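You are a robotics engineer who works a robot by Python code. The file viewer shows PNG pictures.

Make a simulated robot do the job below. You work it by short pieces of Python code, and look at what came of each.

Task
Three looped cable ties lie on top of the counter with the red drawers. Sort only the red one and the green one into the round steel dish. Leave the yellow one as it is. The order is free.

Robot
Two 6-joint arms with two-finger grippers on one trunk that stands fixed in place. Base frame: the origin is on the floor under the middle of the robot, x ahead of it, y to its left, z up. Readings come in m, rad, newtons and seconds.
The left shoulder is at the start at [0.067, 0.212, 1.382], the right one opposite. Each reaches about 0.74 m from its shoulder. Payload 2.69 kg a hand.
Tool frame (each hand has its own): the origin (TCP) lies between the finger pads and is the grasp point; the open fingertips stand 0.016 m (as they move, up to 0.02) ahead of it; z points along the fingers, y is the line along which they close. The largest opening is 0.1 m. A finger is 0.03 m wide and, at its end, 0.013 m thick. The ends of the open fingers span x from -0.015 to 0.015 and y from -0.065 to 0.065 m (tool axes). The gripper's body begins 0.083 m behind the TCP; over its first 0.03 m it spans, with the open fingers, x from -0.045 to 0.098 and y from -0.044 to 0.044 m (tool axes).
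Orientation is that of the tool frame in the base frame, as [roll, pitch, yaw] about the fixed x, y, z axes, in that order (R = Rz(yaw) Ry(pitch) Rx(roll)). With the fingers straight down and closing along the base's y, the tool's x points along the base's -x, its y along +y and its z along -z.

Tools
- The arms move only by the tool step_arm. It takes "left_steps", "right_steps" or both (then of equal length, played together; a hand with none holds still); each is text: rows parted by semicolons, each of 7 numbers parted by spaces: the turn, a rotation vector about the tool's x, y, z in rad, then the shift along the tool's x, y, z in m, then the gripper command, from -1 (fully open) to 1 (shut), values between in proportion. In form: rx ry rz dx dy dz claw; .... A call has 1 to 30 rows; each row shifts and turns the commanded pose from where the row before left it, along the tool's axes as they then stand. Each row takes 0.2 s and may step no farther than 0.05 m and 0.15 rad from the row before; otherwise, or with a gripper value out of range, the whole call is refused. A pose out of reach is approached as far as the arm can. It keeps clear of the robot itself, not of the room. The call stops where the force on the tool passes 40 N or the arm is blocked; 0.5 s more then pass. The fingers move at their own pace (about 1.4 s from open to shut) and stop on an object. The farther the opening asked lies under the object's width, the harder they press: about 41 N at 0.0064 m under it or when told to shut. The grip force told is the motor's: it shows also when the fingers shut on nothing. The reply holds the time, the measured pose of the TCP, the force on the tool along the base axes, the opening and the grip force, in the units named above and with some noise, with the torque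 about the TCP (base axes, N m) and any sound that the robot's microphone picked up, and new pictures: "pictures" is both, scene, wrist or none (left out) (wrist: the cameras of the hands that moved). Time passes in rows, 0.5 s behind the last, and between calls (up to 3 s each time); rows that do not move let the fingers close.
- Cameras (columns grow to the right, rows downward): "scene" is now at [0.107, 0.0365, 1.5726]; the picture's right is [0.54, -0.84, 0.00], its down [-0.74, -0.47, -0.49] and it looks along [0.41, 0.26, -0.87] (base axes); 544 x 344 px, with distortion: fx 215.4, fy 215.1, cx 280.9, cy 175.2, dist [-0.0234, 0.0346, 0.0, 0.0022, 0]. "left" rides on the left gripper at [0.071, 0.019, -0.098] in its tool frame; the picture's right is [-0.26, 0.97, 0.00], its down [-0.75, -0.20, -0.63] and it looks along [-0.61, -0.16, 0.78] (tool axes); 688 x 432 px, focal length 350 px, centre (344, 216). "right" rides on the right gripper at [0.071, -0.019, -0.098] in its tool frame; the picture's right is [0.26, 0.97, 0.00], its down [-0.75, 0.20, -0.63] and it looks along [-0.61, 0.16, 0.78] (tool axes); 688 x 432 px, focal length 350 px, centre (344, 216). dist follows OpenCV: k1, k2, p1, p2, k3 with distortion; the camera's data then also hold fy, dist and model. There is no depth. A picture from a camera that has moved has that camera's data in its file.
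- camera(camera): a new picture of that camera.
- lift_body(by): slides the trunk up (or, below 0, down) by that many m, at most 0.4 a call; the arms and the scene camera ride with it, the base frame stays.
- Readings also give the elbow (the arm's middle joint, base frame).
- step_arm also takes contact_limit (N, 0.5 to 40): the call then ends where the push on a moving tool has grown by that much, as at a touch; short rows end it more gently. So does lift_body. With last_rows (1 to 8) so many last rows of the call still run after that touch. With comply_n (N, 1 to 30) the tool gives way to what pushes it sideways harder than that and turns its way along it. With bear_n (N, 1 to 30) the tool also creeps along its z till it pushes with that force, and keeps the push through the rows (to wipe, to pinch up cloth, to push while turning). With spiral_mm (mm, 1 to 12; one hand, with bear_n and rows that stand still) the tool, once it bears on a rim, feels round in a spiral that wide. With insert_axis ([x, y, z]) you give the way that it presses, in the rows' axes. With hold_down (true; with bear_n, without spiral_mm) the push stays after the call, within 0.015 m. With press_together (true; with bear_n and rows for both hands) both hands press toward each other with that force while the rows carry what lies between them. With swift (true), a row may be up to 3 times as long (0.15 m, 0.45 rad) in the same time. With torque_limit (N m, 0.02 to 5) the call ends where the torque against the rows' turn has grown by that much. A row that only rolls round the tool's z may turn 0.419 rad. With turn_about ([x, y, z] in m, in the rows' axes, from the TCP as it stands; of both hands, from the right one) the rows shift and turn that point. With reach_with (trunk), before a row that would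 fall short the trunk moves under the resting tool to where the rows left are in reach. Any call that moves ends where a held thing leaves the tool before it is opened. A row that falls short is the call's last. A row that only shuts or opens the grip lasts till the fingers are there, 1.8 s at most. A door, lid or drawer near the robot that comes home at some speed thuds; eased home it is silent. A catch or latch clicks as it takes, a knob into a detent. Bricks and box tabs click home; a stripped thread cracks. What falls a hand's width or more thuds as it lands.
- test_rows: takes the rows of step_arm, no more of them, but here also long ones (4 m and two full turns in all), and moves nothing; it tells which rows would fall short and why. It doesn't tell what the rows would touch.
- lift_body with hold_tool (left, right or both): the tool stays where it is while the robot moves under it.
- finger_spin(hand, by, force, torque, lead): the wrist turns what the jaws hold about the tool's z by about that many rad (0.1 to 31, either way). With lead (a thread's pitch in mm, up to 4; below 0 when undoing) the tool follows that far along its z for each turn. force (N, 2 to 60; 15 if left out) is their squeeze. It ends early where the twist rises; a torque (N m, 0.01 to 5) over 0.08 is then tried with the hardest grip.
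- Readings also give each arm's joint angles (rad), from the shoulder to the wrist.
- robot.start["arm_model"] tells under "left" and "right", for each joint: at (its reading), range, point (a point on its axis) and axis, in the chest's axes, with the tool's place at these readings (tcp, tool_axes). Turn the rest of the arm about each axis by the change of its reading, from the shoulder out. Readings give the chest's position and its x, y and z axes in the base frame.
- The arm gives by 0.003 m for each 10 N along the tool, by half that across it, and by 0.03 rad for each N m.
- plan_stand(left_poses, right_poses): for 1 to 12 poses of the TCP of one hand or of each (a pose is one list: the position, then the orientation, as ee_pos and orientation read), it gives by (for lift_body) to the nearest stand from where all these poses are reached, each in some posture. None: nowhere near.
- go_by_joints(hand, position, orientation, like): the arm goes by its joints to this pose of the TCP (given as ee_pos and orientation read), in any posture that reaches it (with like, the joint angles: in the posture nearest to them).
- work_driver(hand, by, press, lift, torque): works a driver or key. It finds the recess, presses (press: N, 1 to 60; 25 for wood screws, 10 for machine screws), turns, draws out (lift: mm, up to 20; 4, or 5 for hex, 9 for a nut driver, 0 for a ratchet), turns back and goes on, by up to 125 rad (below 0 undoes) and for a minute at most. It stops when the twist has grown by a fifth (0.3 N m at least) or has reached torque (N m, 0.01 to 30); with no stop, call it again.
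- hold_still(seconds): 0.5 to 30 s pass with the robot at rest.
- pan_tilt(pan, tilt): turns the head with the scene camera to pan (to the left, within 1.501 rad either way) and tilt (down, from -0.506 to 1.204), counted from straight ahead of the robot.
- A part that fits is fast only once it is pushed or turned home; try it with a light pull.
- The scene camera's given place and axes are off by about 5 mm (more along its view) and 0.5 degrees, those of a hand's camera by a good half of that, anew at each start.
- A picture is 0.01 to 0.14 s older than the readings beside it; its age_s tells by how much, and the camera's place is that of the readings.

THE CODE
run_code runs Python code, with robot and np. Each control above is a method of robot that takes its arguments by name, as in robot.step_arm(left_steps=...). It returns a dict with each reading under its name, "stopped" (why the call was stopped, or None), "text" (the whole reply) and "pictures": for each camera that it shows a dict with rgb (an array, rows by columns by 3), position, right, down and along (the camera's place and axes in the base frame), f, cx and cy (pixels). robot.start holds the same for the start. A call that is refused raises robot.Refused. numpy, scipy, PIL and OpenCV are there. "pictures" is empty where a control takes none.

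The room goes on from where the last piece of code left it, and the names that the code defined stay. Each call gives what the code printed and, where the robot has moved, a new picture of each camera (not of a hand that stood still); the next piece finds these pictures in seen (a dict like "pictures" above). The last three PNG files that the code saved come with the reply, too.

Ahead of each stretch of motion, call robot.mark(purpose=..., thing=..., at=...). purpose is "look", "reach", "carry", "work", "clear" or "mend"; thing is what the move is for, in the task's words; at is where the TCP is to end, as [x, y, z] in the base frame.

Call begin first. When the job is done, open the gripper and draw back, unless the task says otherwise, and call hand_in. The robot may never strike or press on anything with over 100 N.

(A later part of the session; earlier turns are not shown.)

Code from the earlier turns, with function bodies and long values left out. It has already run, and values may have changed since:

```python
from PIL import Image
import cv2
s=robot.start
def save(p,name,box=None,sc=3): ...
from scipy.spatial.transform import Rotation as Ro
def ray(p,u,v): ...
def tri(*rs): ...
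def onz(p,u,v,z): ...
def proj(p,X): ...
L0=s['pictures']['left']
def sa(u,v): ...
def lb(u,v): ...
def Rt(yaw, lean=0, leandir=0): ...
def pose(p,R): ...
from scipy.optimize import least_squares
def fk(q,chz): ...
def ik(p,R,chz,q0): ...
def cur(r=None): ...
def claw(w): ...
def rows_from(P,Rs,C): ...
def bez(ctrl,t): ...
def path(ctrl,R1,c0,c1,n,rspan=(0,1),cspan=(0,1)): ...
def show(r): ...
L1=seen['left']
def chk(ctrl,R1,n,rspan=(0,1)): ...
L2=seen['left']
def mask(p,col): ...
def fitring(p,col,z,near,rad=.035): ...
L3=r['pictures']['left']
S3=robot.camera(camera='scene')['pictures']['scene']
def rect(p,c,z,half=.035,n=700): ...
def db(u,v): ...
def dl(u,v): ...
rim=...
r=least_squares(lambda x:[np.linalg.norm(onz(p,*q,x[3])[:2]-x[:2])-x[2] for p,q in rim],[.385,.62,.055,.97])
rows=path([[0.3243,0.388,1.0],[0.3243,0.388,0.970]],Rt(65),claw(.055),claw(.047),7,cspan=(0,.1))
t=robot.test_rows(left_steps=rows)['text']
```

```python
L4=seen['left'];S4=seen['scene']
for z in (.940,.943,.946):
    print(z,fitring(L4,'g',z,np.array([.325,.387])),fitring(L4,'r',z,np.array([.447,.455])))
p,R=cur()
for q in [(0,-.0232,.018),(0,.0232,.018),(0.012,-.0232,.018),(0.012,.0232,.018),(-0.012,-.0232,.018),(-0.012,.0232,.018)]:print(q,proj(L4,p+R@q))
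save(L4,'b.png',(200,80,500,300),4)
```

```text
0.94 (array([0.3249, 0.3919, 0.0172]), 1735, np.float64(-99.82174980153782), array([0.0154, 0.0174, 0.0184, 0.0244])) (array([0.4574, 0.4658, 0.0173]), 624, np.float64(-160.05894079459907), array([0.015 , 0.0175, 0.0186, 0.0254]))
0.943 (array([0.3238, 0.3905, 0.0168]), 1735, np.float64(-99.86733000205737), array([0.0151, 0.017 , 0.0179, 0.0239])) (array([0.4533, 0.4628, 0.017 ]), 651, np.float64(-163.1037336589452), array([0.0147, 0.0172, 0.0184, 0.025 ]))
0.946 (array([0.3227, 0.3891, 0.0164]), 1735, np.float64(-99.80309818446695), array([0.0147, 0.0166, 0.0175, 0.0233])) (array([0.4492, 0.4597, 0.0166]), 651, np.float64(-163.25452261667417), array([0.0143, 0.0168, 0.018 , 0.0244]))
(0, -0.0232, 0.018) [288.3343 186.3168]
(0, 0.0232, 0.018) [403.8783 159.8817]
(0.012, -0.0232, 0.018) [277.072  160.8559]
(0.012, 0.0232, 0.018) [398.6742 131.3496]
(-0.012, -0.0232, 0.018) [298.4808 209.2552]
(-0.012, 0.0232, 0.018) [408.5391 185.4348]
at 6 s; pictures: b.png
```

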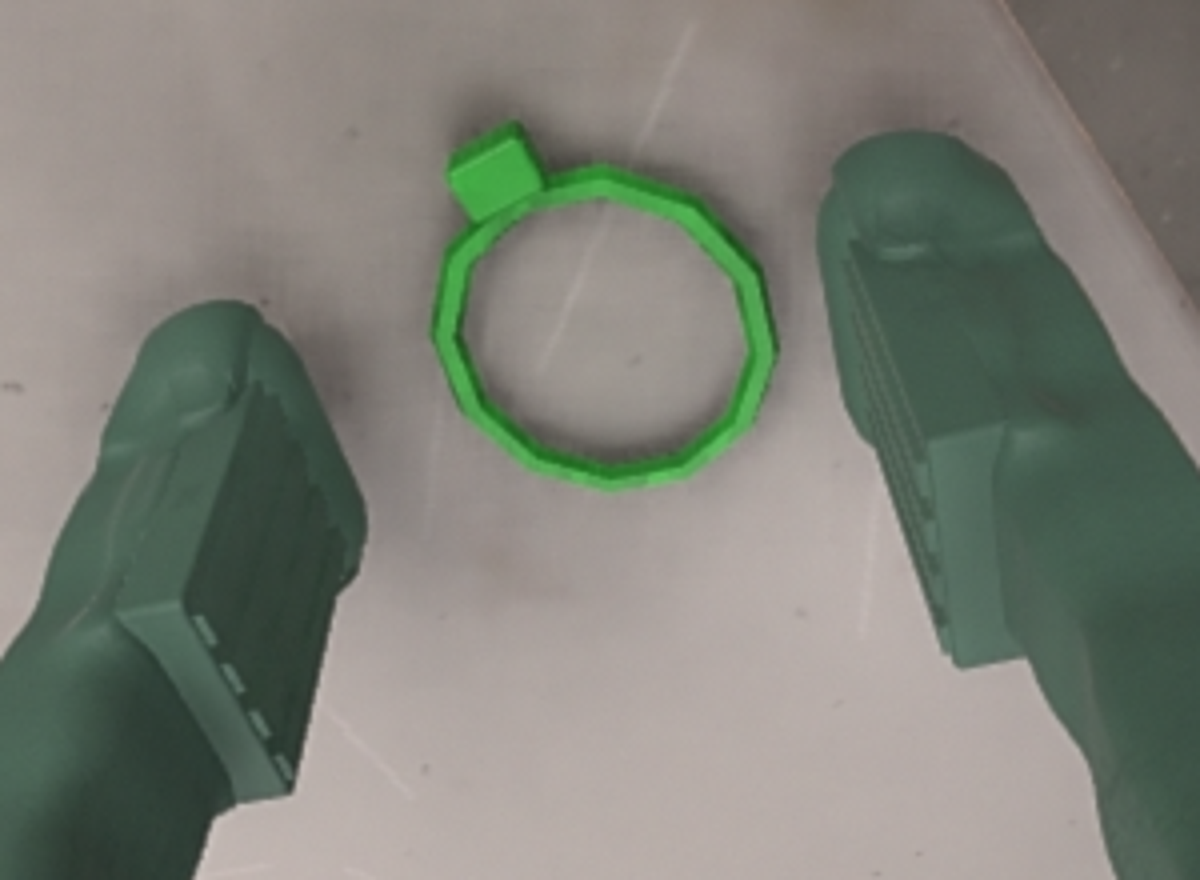

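```python
def lin(pts,Rg,cs):
    p,R=cur();return rows_from([p]+[np.array(x,float) for x in pts],[R]+[Rg]*len(pts),[cs[0]]+list(cs))
zs=[.968,.966,.9645,.9635,.9625,.9615,.9605,.9595,.9585,.9575]
last=robot.step_arm(left_steps=lin([[.3232,.389,z] for z in zs],Rt(65),[claw(.047)]*len(zs)),contact_limit=3);show(last);print(last['text'][:300])
```

```text
stopped stopped in row 8 (left hand): the force on the tool changed by as much as was asked; the commanded pose now lies on the row's line, as far along as the tool got {'t': 8.2, 'left_ee_pos': [0.3241, 0.3888, 0.9616], 'left_orientation': [-3.138, -0.005, -2.007], 'left_wrist_force': [0.1, -0.2, 0.8], 'left_ft_torque': [-0.02, 0.03, 0.01], 'left_grip_width': 0.0464, 'left_grasp_force': 0.0, 'left_joint angles': [0.009, 1.105, 0.0, 1.794, -2.021, 1.677, -1.803], 'left_elbow': [0.0987, 0.4672, 1.1535], "left joints allow a turn about the tool's z of": [1.047, -4.712], 'chest position': [0.0006, 0.0003, 1.2828]}
t: 8.2
left_ee_pos: [0.3241, 0.3888, 0.9616]
left_orientation: [-3.138, -0.005, -2.007]
left_wrist_force: [0.1, -0.2, 0.8]
left_ft_torque: [-0.02, 0.03, 0.01]
left_grip_width: 0.0464
left_grasp_force: 0.0
left_joint angles: [0.009, 1.105, 0.0, 1.794, -2.021, 1.677, -1.803]
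left_elbow: [0.0987, 0.467
at 8 s; pictures: scene, left
```

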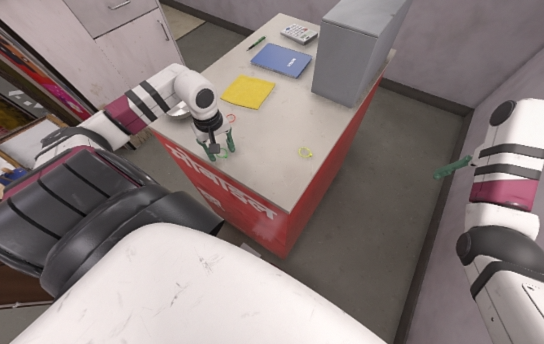

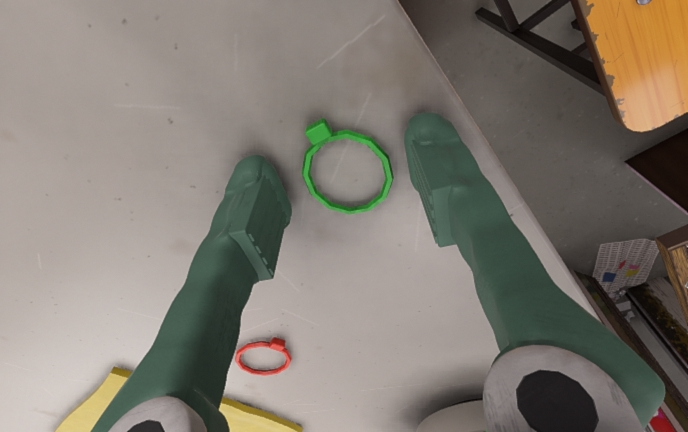

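```python
L5=seen['left']
c=claw(.030)
last=robot.step_arm(left_steps=f'0 0 0 0 0 -0.0003 {claw(.04)}; 0 0 0 0 0 0 {c}');show(last)
```

```text
stopped None {'t': 9.4, 'left_ee_pos': [0.3238, 0.3896, 0.963], 'left_orientation': [-3.138, -0.005, -2.007], 'left_wrist_force': [-0.4, -0.5, 0.3], 'left_ft_torque': [0.0, -0.03, -0.02], 'left_grip_width': 0.0295, 'left_grasp_force': 0.1, 'left_joint angles': [0.009, 1.108, 0.0, 1.798, -2.018, 1.677, -1.799], 'left_elbow': [0.0985, 0.4702, 1.1533], "left joints allow a turn about the tool's z of": [1.047, -4.712], 'chest position': [0.0007, 0.0003, 1.2828]}
at 9 s; pictures: scene, left
```

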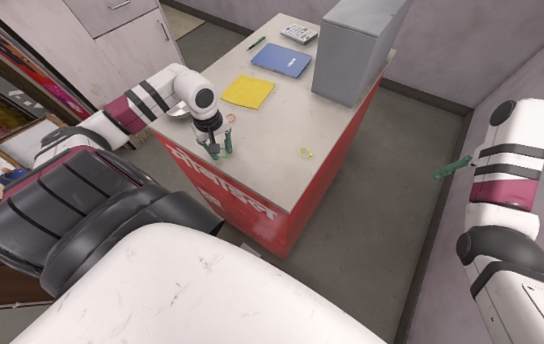

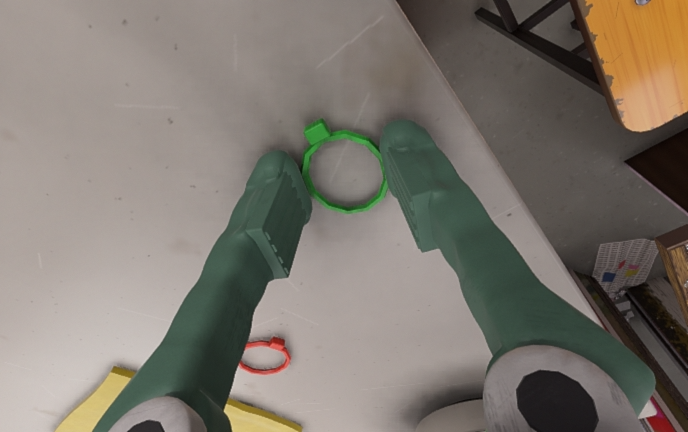

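```python
L6=seen['left']
save(L6,'b.png',(240,100,450,260),5)
save(L5,'a.png',(240,100,450,260),5)
for p in (L5,L6):print(fitring(p,'g',.944,np.array([.325,.387])),p['position'])
r=robot.camera(camera='left');print(r.keys(),r['pictures']['left']['position'])
```

```text
(array([0.3237, 0.3893, 0.0169]), 1840, np.float64(-99.68049246502031), array([0.0151, 0.017 , 0.018 , 0.0239])) [0.2769 0.3323 1.0618]
(array([0.3242, 0.3898, 0.0173]), 1289, np.float64(-101.12710033152196), array([0.0153, 0.0175, 0.0185, 0.0239])) [0.2763 0.3332 1.0622]
dict_keys(['stopped', 'text', 'taken', 'pictures']) [0.2763 0.3332 1.0622]
at 9 s; pictures: b.png, a.png
```

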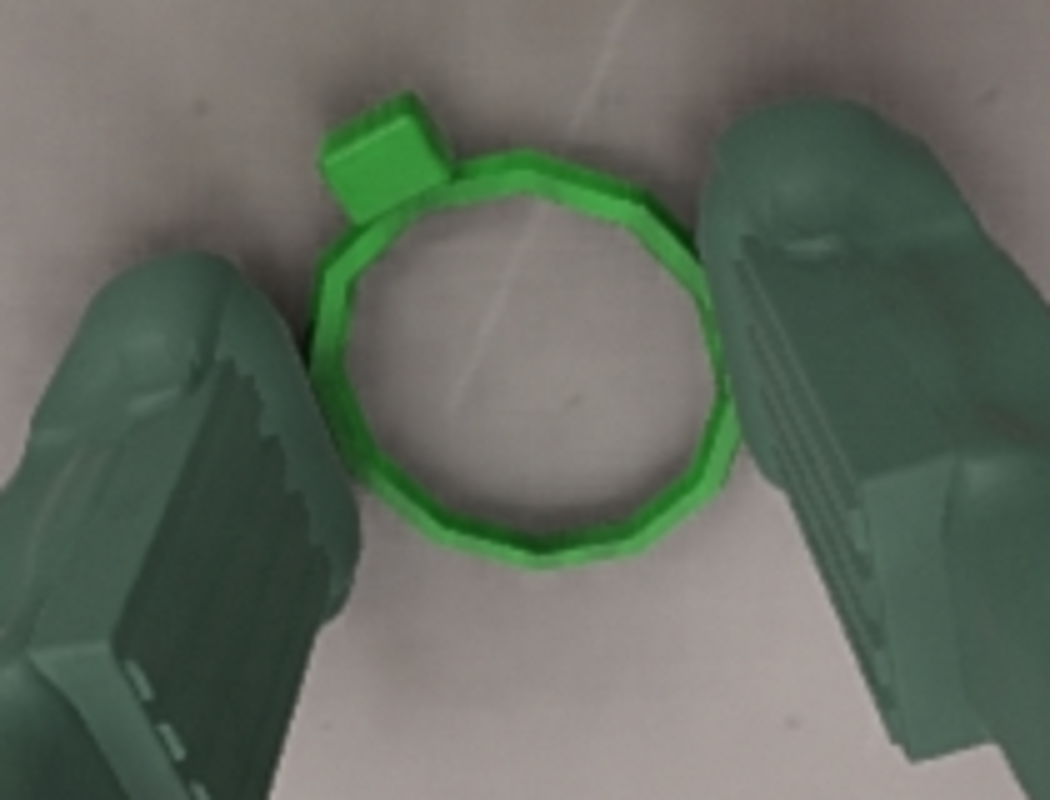

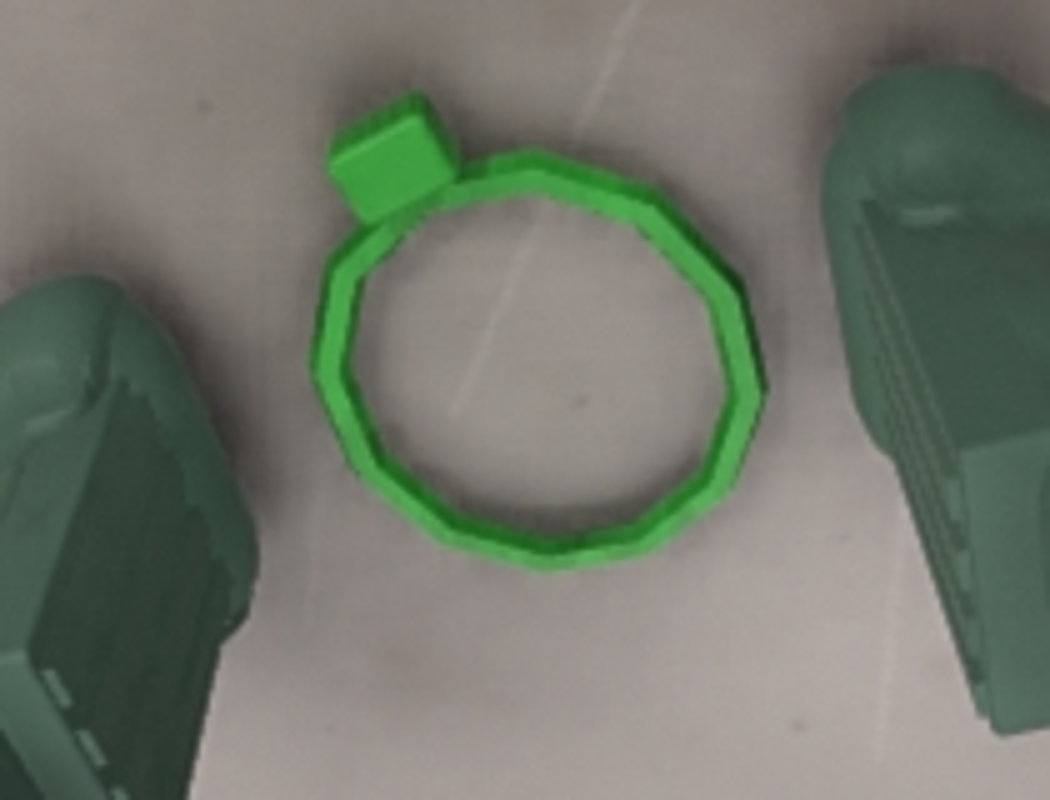

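```python
c=claw(.025)
last=robot.step_arm(left_steps=f'0 0 0 0 0 0.0003 {c}; 0 0 0 0 0 0 {c}');show(last)
L7=robot.camera(camera='left')['pictures']['left'];save(L7,'b.png',(240,100,450,260),5)
```

```text
stopped None {'t': 10.4, 'left_ee_pos': [0.3229, 0.3899, 0.9627], 'left_orientation': [-3.138, -0.005, -2.007], 'left_wrist_force': [-0.1, 1.4, 2.4], 'left_ft_torque': [0.0, -0.02, 0.02], 'left_grip_width': 0.0247, 'left_grasp_force': 0.8, 'left_joint angles': [0.01, 1.11, 0.0, 1.798, -2.016, 1.679, -1.799], 'left_elbow': [0.1019, 0.4712, 1.1561], "left joints allow a turn about the tool's z of": [1.047, -4.712], 'chest position': [0.0003, 0.0, 1.2828]}
at 10 s; pictures: scene, left, b.png
```

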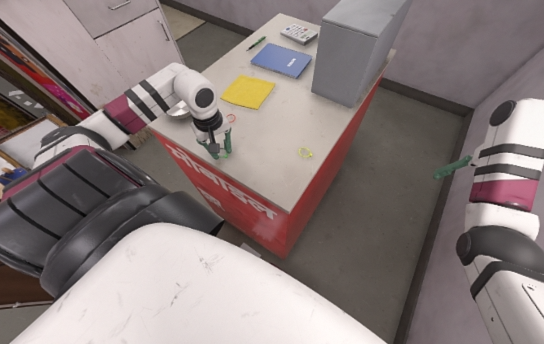

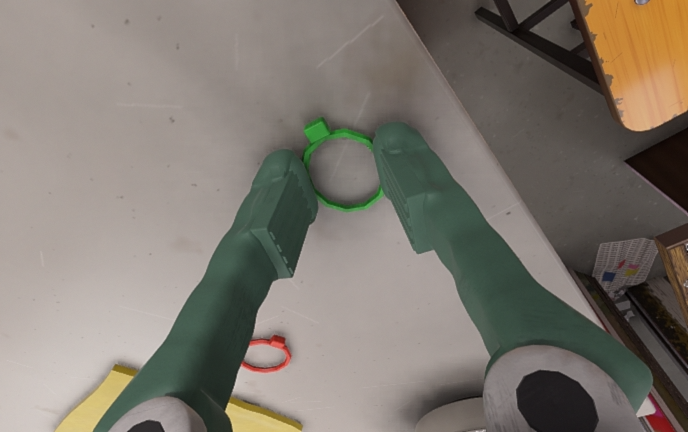

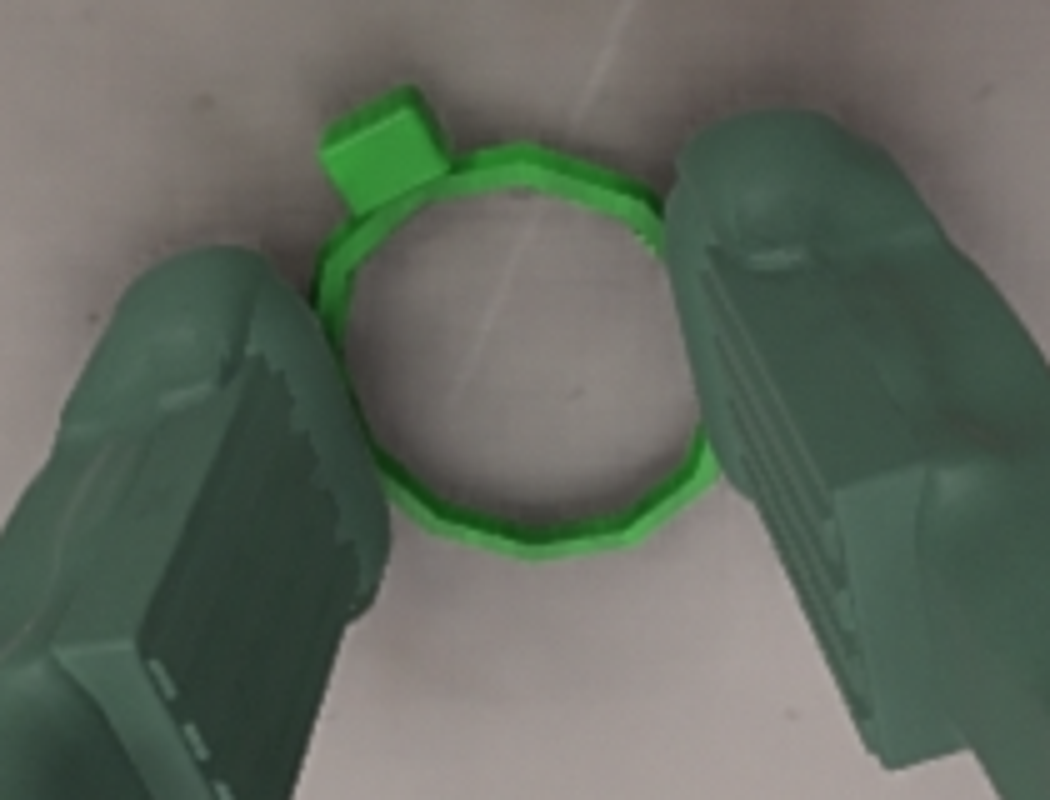

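```python
for q in ([0.026,1.117,0,1.81,-2.009,1.703,-1.782],[0.009,1.105,0,1.794,-2.021,1.677,-1.803],[0.009,1.108,0,1.798,-2.018,1.677,-1.799],[0.01,1.11,0,1.798,-2.016,1.679,-1.799]):print(fk(q,1.2828)[0])
p,R=cur()
CT=dict(position=np.array([.071,.019,-.098]),right=R.T@L7['right'],down=R.T@L7['down'],along=R.T@L7['along'],f=350.5,cx=344,cy=216)
print(CT, R.T@(L7['position']-p))
def zz(u,v):return (240+u/5-.5,100+v/5-.5)
for w,a,b in [(.0464,(27,655),(988,447)),(.0295,(112,645),(866,477)),(.0247,(137,642),(836,488)),(.0464,(122,378),(862,200)),(.0295,(222,358),(742,236)),(.0247,(250,350),(708,247))]:
    o,d=ray(CT,*zz(*a));o2,d2=ray(CT,*zz(*b));m=np.array([1,-1,1])
    print(w,tri((o*m,d*m),(o2,d2)))
# camera motion from the counter's texture
def gray(p):return cv2.cvtColor(np.asarray(p['rgb']).astype(np.uint8),cv2.COLOR_RGB2GRAY)
pts=np.array([[149,21],[158,49],[123,160],[116,367],[384,15],[356,180],[119,106],[371,94],[39,256]],np.float32)
for nm,b in (('6',L6),('7',L7)):
    n,st,_=cv2.calcOpticalFlowPyrLK(gray(L5),gray(b),pts,None,winSize=(15,15),maxLevel=1);print(nm,(n-pts).round(2).tolist())
save(L0,'a.png',(130,160,260,310),7)
save(L0,'c.png',(460,80,590,250),6)
save(s['pictures']['right'],'b.png',(110,80,230,240),7)
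```

```text
[0.3241 0.3874 0.9711]
[0.3234 0.3893 0.9626]
[0.3233 0.3888 0.9637]
[0.3232 0.3891 0.9644]
{'position': array([ 0.071,  0.019, -0.098]), 'right': array([-0.2566,  0.9665, -0.0029]), 'down': array([-0.749 , -0.2007, -0.6315]), 'along': array([-0.6109, -0.1599,  0.7753]), 'f': 350.5, 'cx': 344, 'cy': 216} [ 0.0732  0.0179 -0.0991]
0.0464 (array([ 0.0073,  0.0305, -0.0138]), [0.0002, 0.0002])
0.0295 (array([ 0.0094,  0.0231, -0.0171]), [0.0003, 0.0003])
0.0247 (array([ 0.0095,  0.0214, -0.0176]), [0.0002, 0.0002])
0.0464 (array([0.0104, 0.0277, 0.013 ]), [0.0001, 0.0001])
0.0295 (array([0.0112, 0.0191, 0.0108]), [0.0, 0.0])
0.0247 (array([0.0115, 0.0167, 0.0101]), [0.0002, 0.0002])
6 [[-2.509999990463257, 1.2699999809265137], [-31.139999389648438, -17.290000915527344], [-4.110000133514404, 16.18000030517578], [-0.2199999988079071, -0.7799999713897705], [-4.420000076293945, 2.859999895095825], [19.760000228881836, -130.1300048828125], [582.4600219726562, -99.2699966430664], [23.690000534057617, 100.72000122070312], [6.349999904632568, 25.200000762939453]]
7 [[-0.009999999776482582, -0.05999999865889549], [-21.81999969482422, -13.3100004196167], [-5.869999885559082, 14.510000228881836], [0.949999988079071, -2.7799999713897705], [-25.450000762939453, 18.860000610351562], [-8.0600004196167, -188.05999755859375], [571.5, -117.77999877929688], [8.920000076293945, 124.7300033569336], [10.600000381469727, 22.290000915527344]]
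at 10 s; pictures: a.png, c.png, b.png
```

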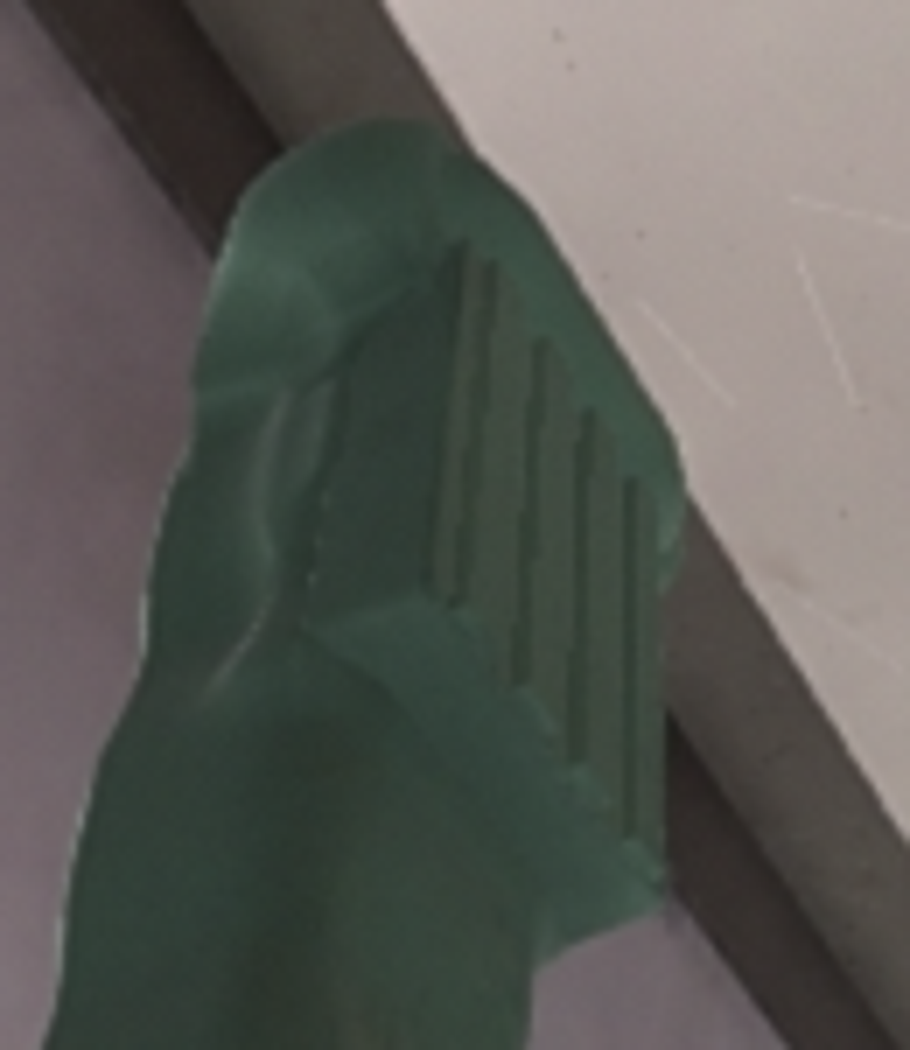

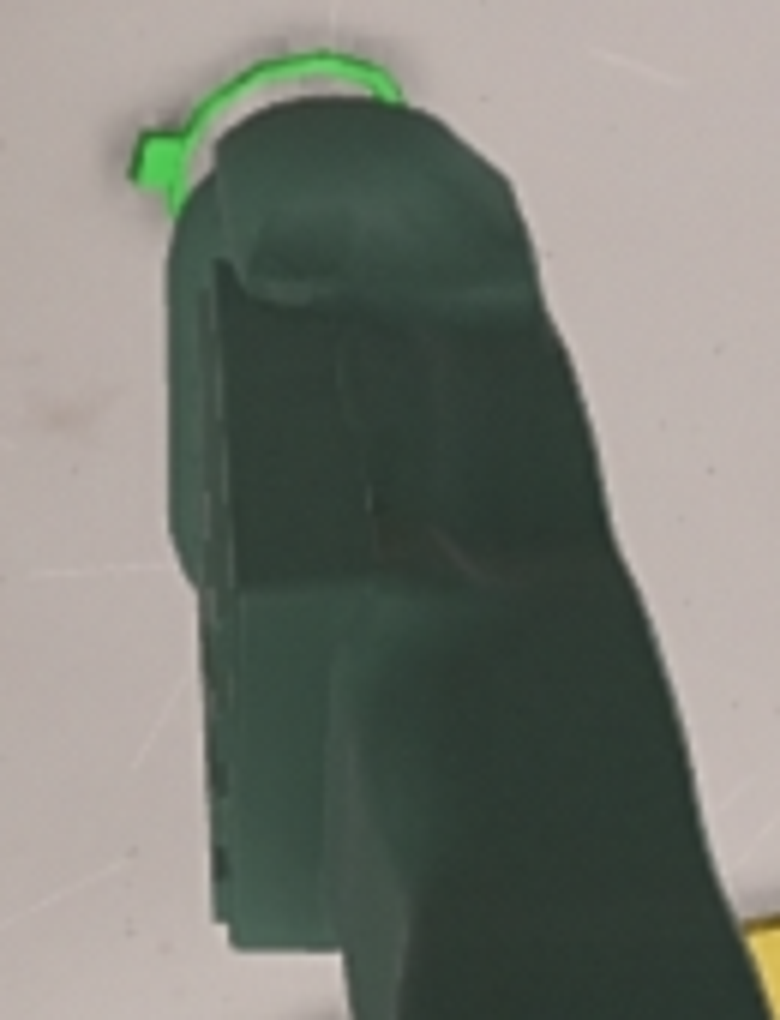

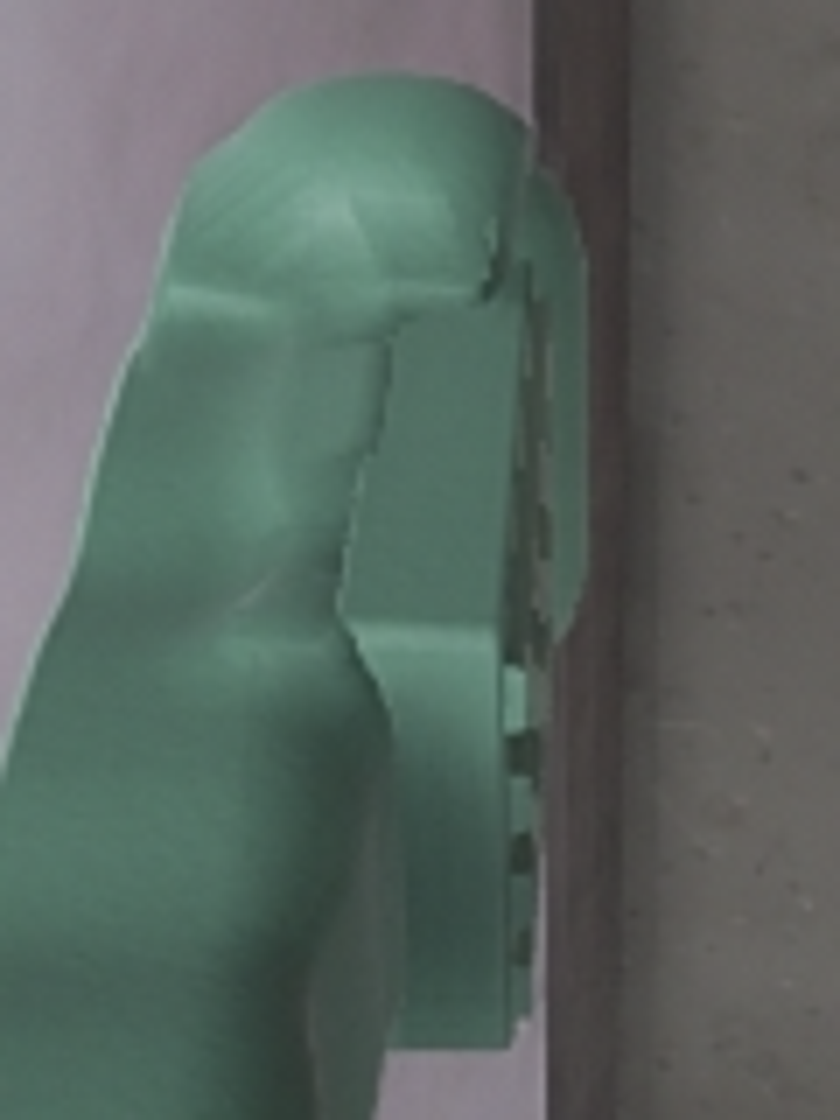

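```python
robot.mark(purpose='mend',thing='green cable tie',at=[0.3235,0.389,0.961])
c=claw(.039)
last=robot.step_arm(left_steps=f'0 0 0 0 0 0 {c}; 0 0 0 0 0 0.0013 {c}; 0 0 0 0 0 0.001 {c}');show(last)
print(fk(last['left_joint angles'],1.2828)[0])
L8=robot.camera(camera='left')['pictures']['left'];save(L8,'b.png',(240,100,450,260),5)
```

```text
stopped None {'t': 11.6, 'left_ee_pos': [0.3234, 0.3899, 0.961], 'left_orientation': [-3.138, -0.003, -2.007], 'left_wrist_force': [0.7, 0.5, 2.4], 'left_ft_torque': [0.02, 0.03, -0.01], 'left_grip_width': 0.0384, 'left_grasp_force': 0.1, 'left_joint angles': [0.009, 1.105, 0.0, 1.794, -2.023, 1.679, -1.803], 'left_elbow': [0.1003, 0.4678, 1.1523], "left joints allow a turn about the tool's z of": [1.047, -4.712], 'chest position': [0.0005, 0.0, 1.2829]}
[0.3231 0.3897 0.9625]
at 12 s; pictures: scene, left, b.png
```

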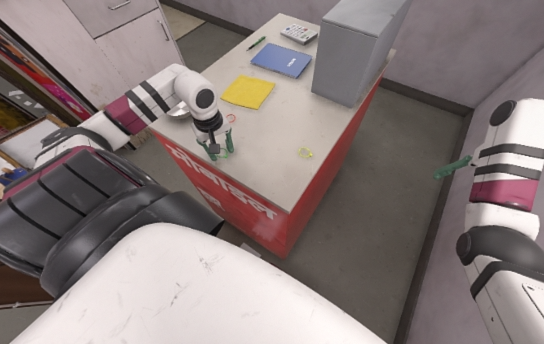

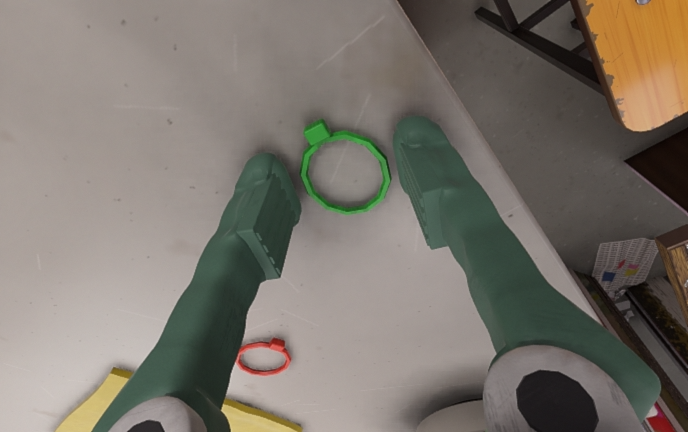

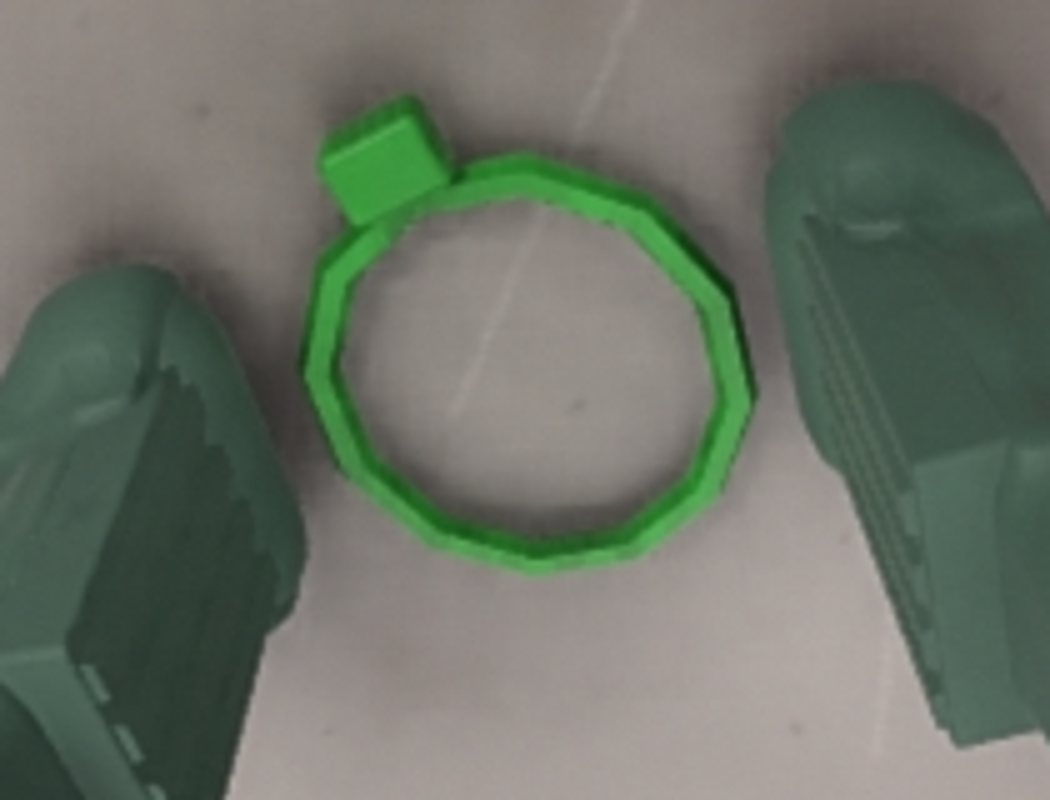

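```python
c=claw(.028)
last=robot.step_arm(left_steps=f'0 0 0 0 0 0.001 {claw(.035)}; 0 0 0 0 0 0 {c}');show(last)
print(fk(last['left_joint angles'],1.2828)[0])
L9=robot.camera(camera='left')['pictures']['left'];save(L9,'b.png',(240,100,450,260),5)
```

```text
stopped None {'t': 12.5, 'left_ee_pos': [0.3224, 0.3898, 0.9627], 'left_orientation': [-3.139, -0.001, -2.006], 'left_wrist_force': [-1.7, 0.9, 7.7], 'left_ft_torque': [0.01, -0.04, -0.01], 'left_grip_width': 0.0285, 'left_grasp_force': 2.8, 'left_joint angles': [0.01, 1.105, 0.0, 1.796, -2.025, 1.681, -1.803], 'left_elbow': [0.1008, 0.4702, 1.1531], "left joints allow a turn about the tool's z of": [1.047, -4.712], 'chest position': [-0.0005, -0.0016, 1.2822]}
[0.3232 0.3898 0.9628]
at 13 s; pictures: scene, left, b.png
```

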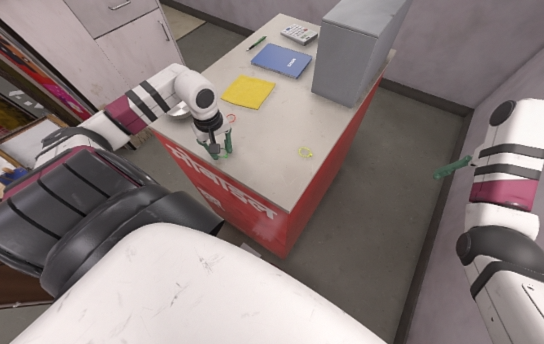

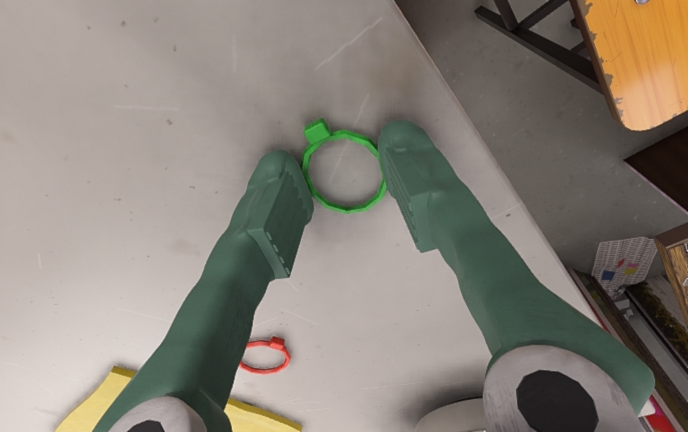

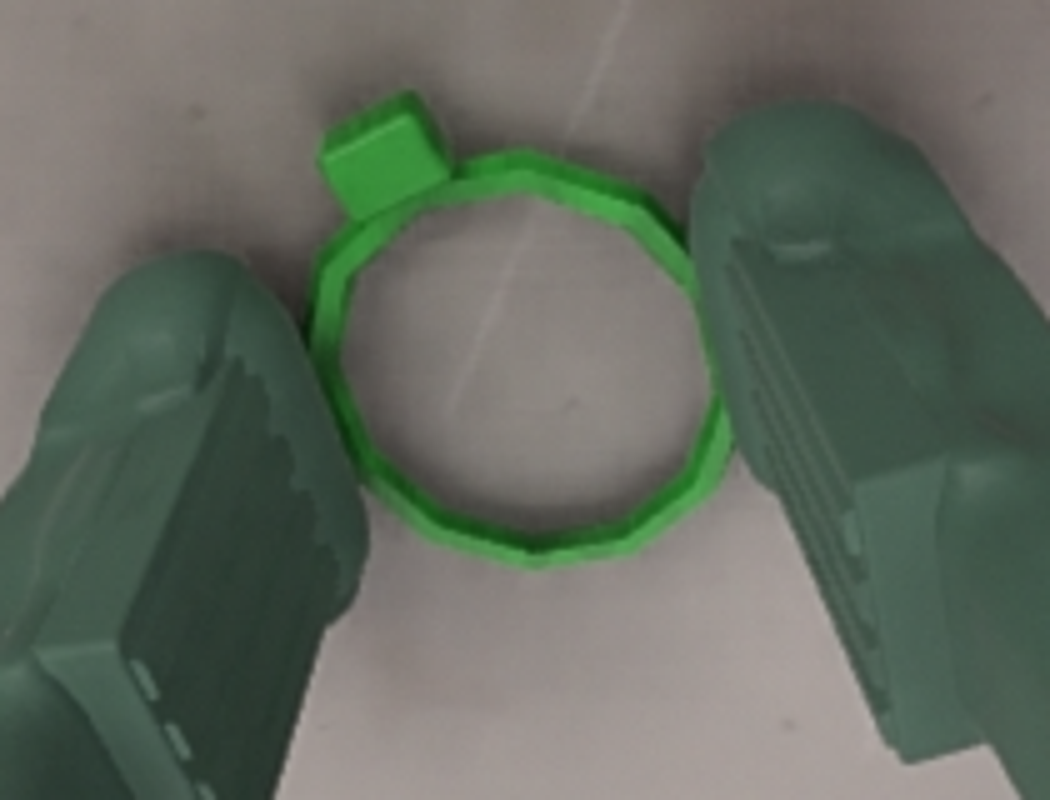

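```python
def track(A,B,pt,h=7):
    a=cv2.GaussianBlur(gray(A).astype(np.float32),(0,0),.8);b=cv2.GaussianBlur(gray(B).astype(np.float32),(0,0),.8)
    u,v=pt;k=10
    T=cv2.resize(a[v-h:v+h+1,u-h:u+h+1],None,fx=k,fy=k,interpolation=cv2.INTER_CUBIC)
    W=cv2.resize(b[v-h-5:v+h+6,u-h-5:u+h+6],None,fx=k,fy=k,interpolation=cv2.INTER_CUBIC)
    m=cv2.matchTemplate(W,T,cv2.TM_CCOEFF_NORMED);_,sc,_,loc=cv2.minMaxLoc(m)
    return np.array(loc)/k-5,sc
near=[(149,21),(158,49),(116,368),(382,16),(39,260),(277,342),(300,418),(440,397)]
far=[(625,128),(478,13),(600,272),(620,268),(628,163),(575,20),(520,20)]
def cam(u,v):
    d=np.array([(u-344)/350.5,(v-216)/350.5,1]);return d
for nm,B in (('6',L6),('7',L7),('8',L8),('9',L9)):
    X=[];U=[]
    for pt,z in [(p,.942) for p in near]+[(p,.3) for p in far]:
        d,sc=track(L5,B,pt)
        if sc>.85:X.append(onz(L5,*pt,z));U.append(np.add(pt,d))
    def f(x):
        Q=Ro.from_rotvec(x[3:]).as_matrix();c=dict(L5);c['position']=L5['position']+x[:3]
        for k in('right','down','along'):c[k]=Q@L5[k]
        return np.concatenate([proj(c,a)-u for a,u in zip(X,U)])
    r=least_squares(f,np.zeros(6),loss='soft_l1',f_scale=.2)
    tip=np.array([.3235,.389,.942]);mv=r.x[:3]+np.cross(r.x[3:],tip-L5['position'])
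    print(nm,len(X),'tip shift mm',mv*1000,'rot',r.x[3:],'rms',r.fun.std().round(2))
save(L0,'a.png',(140,165,250,305),7)
save(L0,'c.png',(470,85,580,245),7)
save(L2,'b.png',(200,95,490,295),4)
```

```text
6 14 tip shift mm [-0.4086  0.0239  0.6921] rot [-0.0001  0.0006  0.    ] rms 0.21
7 14 tip shift mm [-0.348  -0.1116  1.9088] rot [ 0.0006 -0.0003 -0.0002] rms 0.62
8 14 tip shift mm [-0.2023 -0.0237 -0.2715] rot [0.0018 0.0001 0.0002] rms 0.12
9 14 tip shift mm [-0.9074 -0.0237  0.6713] rot [ 0.0042 -0.0012 -0.0003] rms 0.62
at 13 s; pictures: a.png, c.png, b.png
```

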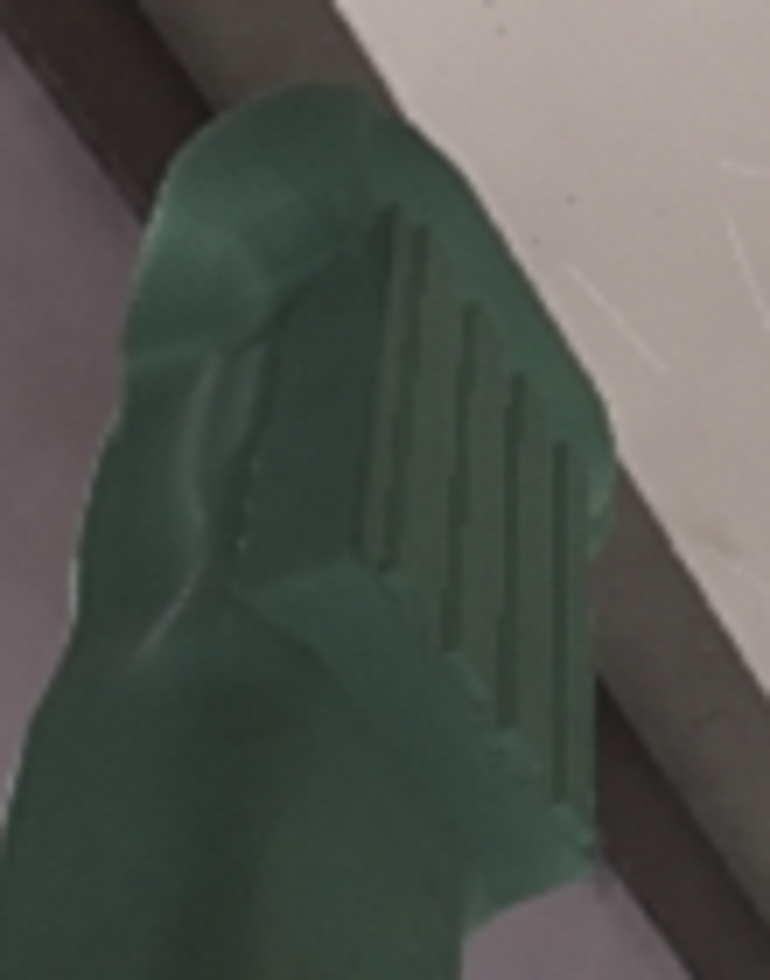

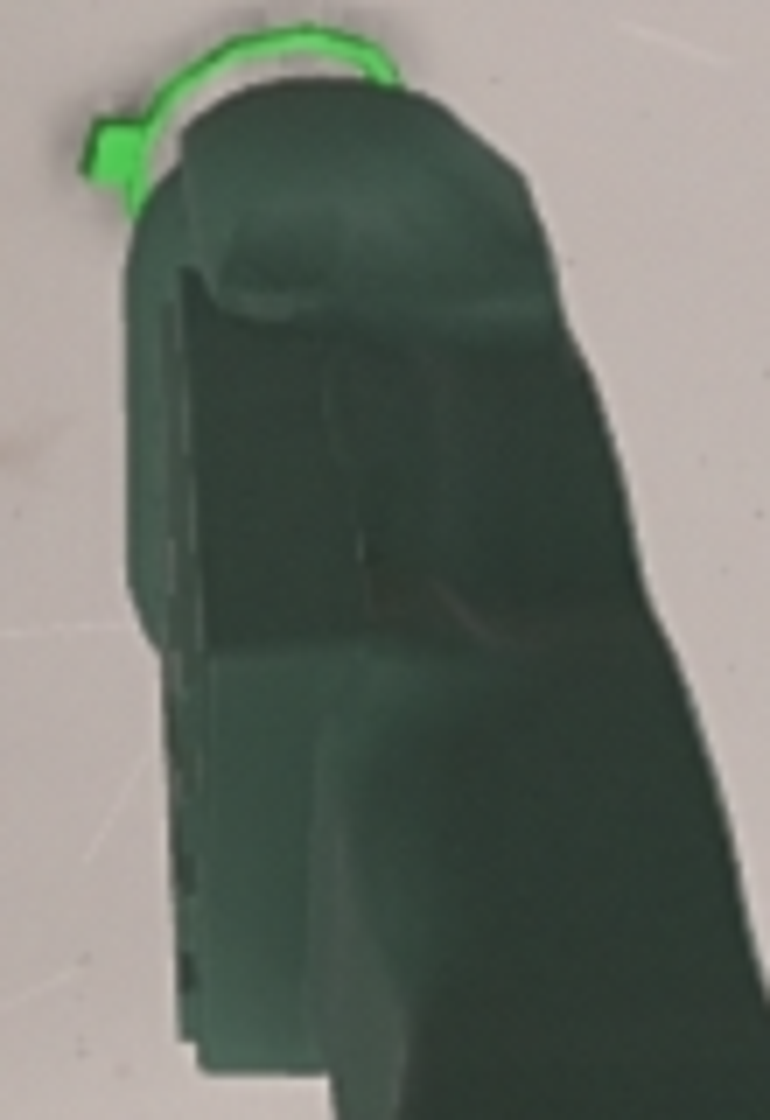

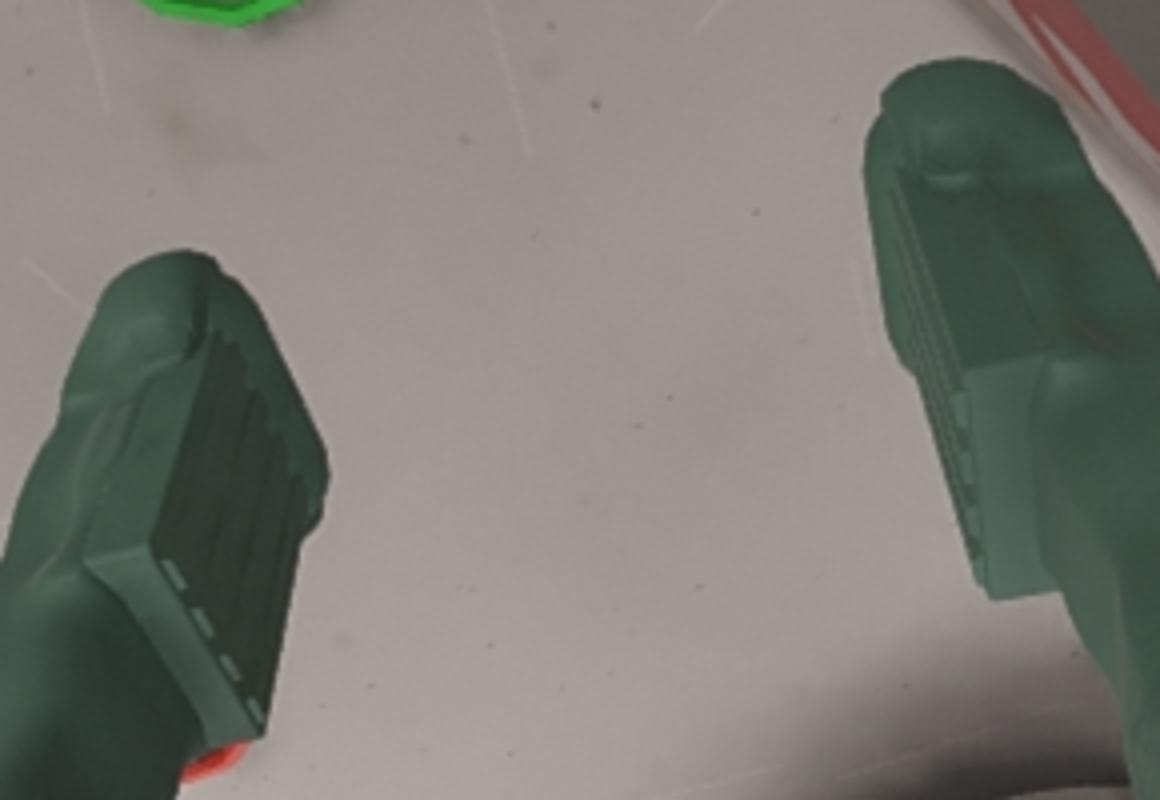

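```python
def cr(x0,y0,k):return lambda u,v:(x0+u/k-.5,y0+v/k-.5)
a0,b0,c2=cr(140,165,7),cr(470,85,7),cr(200,95,4)
W=[.1,.0544,.0464,.0384,.0295,.0247]
obs=[]
def add(i,sg,f,**k):
    for n,q in k.items():obs.append((i,sg,'ABCD'.index(n),np.array(f(*q))))
add(0,-1,a0,A=(357,557),B=(592,850),C=(387,207),D=(235,592));add(0,1,b0,A=(205,657),B=(197,1072),C=(183,268),D=(375,647))
add(1,-1,c2,A=(149,545),B=(262,737),C=(213,328),D=(85,557));add(1,1,c2,A=(965,373),B=(990,599),C=(897,175),D=(1045,354))
add(2,-1,zz,A=(27,655),C=(122,378));add(2,1,zz,A=(988,447),B=(1028,735),C=(862,200))
add(3,-1,zz,A=(67,648),C=(168,367));add(3,1,zz,A=(918,463),B=(960,748),C=(803,213),D=(1005,440))
add(4,-1,zz,A=(112,645),C=(222,358),D=(28,652));add(4,1,zz,A=(866,477),B=(915,762),C=(742,236),D=(953,455))
add(5,-1,zz,A=(137,642),C=(250,350),D=(50,648));add(5,1,zz,A=(836,488),B=(888,770),C=(708,247),D=(925,465))
def mkcam(x):
    Q=Ro.from_rotvec(x[3:6]).as_matrix();c=dict(CT);c['position']=CT['position']+x[:3]
    for k in('right','down','along'):c[k]=Q@CT[k]
    return c
def fpt(P,th,piv,sg):
    d=np.array(P[1:])-piv;c_,s_=np.cos(th),np.sin(th)
    return np.array([P[0],sg*(piv[0]+c_*d[0]+s_*d[1]),piv[1]-s_*d[0]+c_*d[1]])
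def f(x):
    c=mkcam(x);piv=x[6:8];th=np.insert(x[8:13],2,0);P=x[13:].reshape(4,3)
    return np.concatenate([proj(c,fpt(P[n],th[i],piv,sg))-u for i,sg,n,u in obs]+[x[:3]/.002,x[3:6]/.006,[(P[0,0]+P[1,0])/.0005]])
x0=np.r_[np.zeros(6),.04,-.08,.27,.04,-.04,-.08,-.1,.011,.03,-.017,-.011,.03,-.017,.011,.027,.011,.011,.036,-.017]
rf=least_squares(f,x0);xf=rf.x;print(xf[:6],xf[6:8],xf[8:13],xf[13:].reshape(4,3),rf.fun.std())
CF=mkcam(xf);piv=xf[6:8];TH=np.insert(xf[8:13],2,0)
sil=[(0,-1,a0,(470,185),(600,390)),(0,1,b0,(128,280),(128,570)),(1,-1,c2,(255,305),(322,445)),(1,1,c2,(865,170),(886,325)),(2,-1,zz,(185,355),(250,515)),(2,1,zz,(822,200),(852,395)),(4,-1,zz,(290,345),(352,495)),(4,1,zz,(700,235),(738,420)),(5,-1,zz,(322,340),(383,490)),(5,1,zz,(667,245),(712,440))]
img=np.full((800,800,3),255,np.uint8)
def px(y,z):return (int((y-.015)*30000),int((z-.002)*30000))
for i,sg,fn,a,b in sil:
    o,d=ray(CF,*fn(*np.add(a,b)/2));pp=[]
    for z in(-.01,.04):
        X=o+d*(z-o[2])/d[2];X[1]*=sg;pp.append(fpt(X,-TH[i],piv,1)[1:])
    t=pp[1]-pp[0];t/=np.linalg.norm(t);n=np.array([-t[1],t[0]])
    print(W[i],sg,'normal deg',round(np.degrees(np.arctan2(t[0],t[1])),1),'support',round((pp[0]-[.029,.014])@n*1000,2))
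    cv2.line(img,px(*pp[0]),px(*pp[1]),(0,0,0),1)
cv2.line(img,px(0,.02),px(.1,.02),(255,0,0),1);Image.fromarray(img).save('a.png')
save(L8,'b.png',(225,325,305,390),12);save(L8,'c.png',(295,112,400,222),9)
```

```text
[ 0.0001 -0.0003  0.     -0.     -0.001   0.0005] [ 0.0338 -0.0748] [ 0.3065  0.0366 -0.056  -0.1079 -0.1368] [[ 0.0106  0.0288 -0.018 ]
 [-0.0106  0.0286 -0.0193]
 [ 0.0122  0.0277  0.0099]
 [ 0.0114  0.0337 -0.0187]] 0.8836643361477767
0.1 -1 normal deg 15.0 support 4.14
0.1 1 normal deg -0.5 support 3.62
0.0544 -1 normal deg 20.5 support 3.89
0.0544 1 normal deg 3.0 support 3.52
0.0464 -1 normal deg 20.6 support 5.2
0.0464 1 normal deg 3.0 support 4.47
0.0295 -1 normal deg 23.0 support 4.3
0.0295 1 normal deg 4.7 support 3.69
0.0247 -1 normal deg 23.5 support 4.38
0.0247 1 normal deg 5.1 support 3.47
at 13 s; pictures: a.png, b.png, c.png
```

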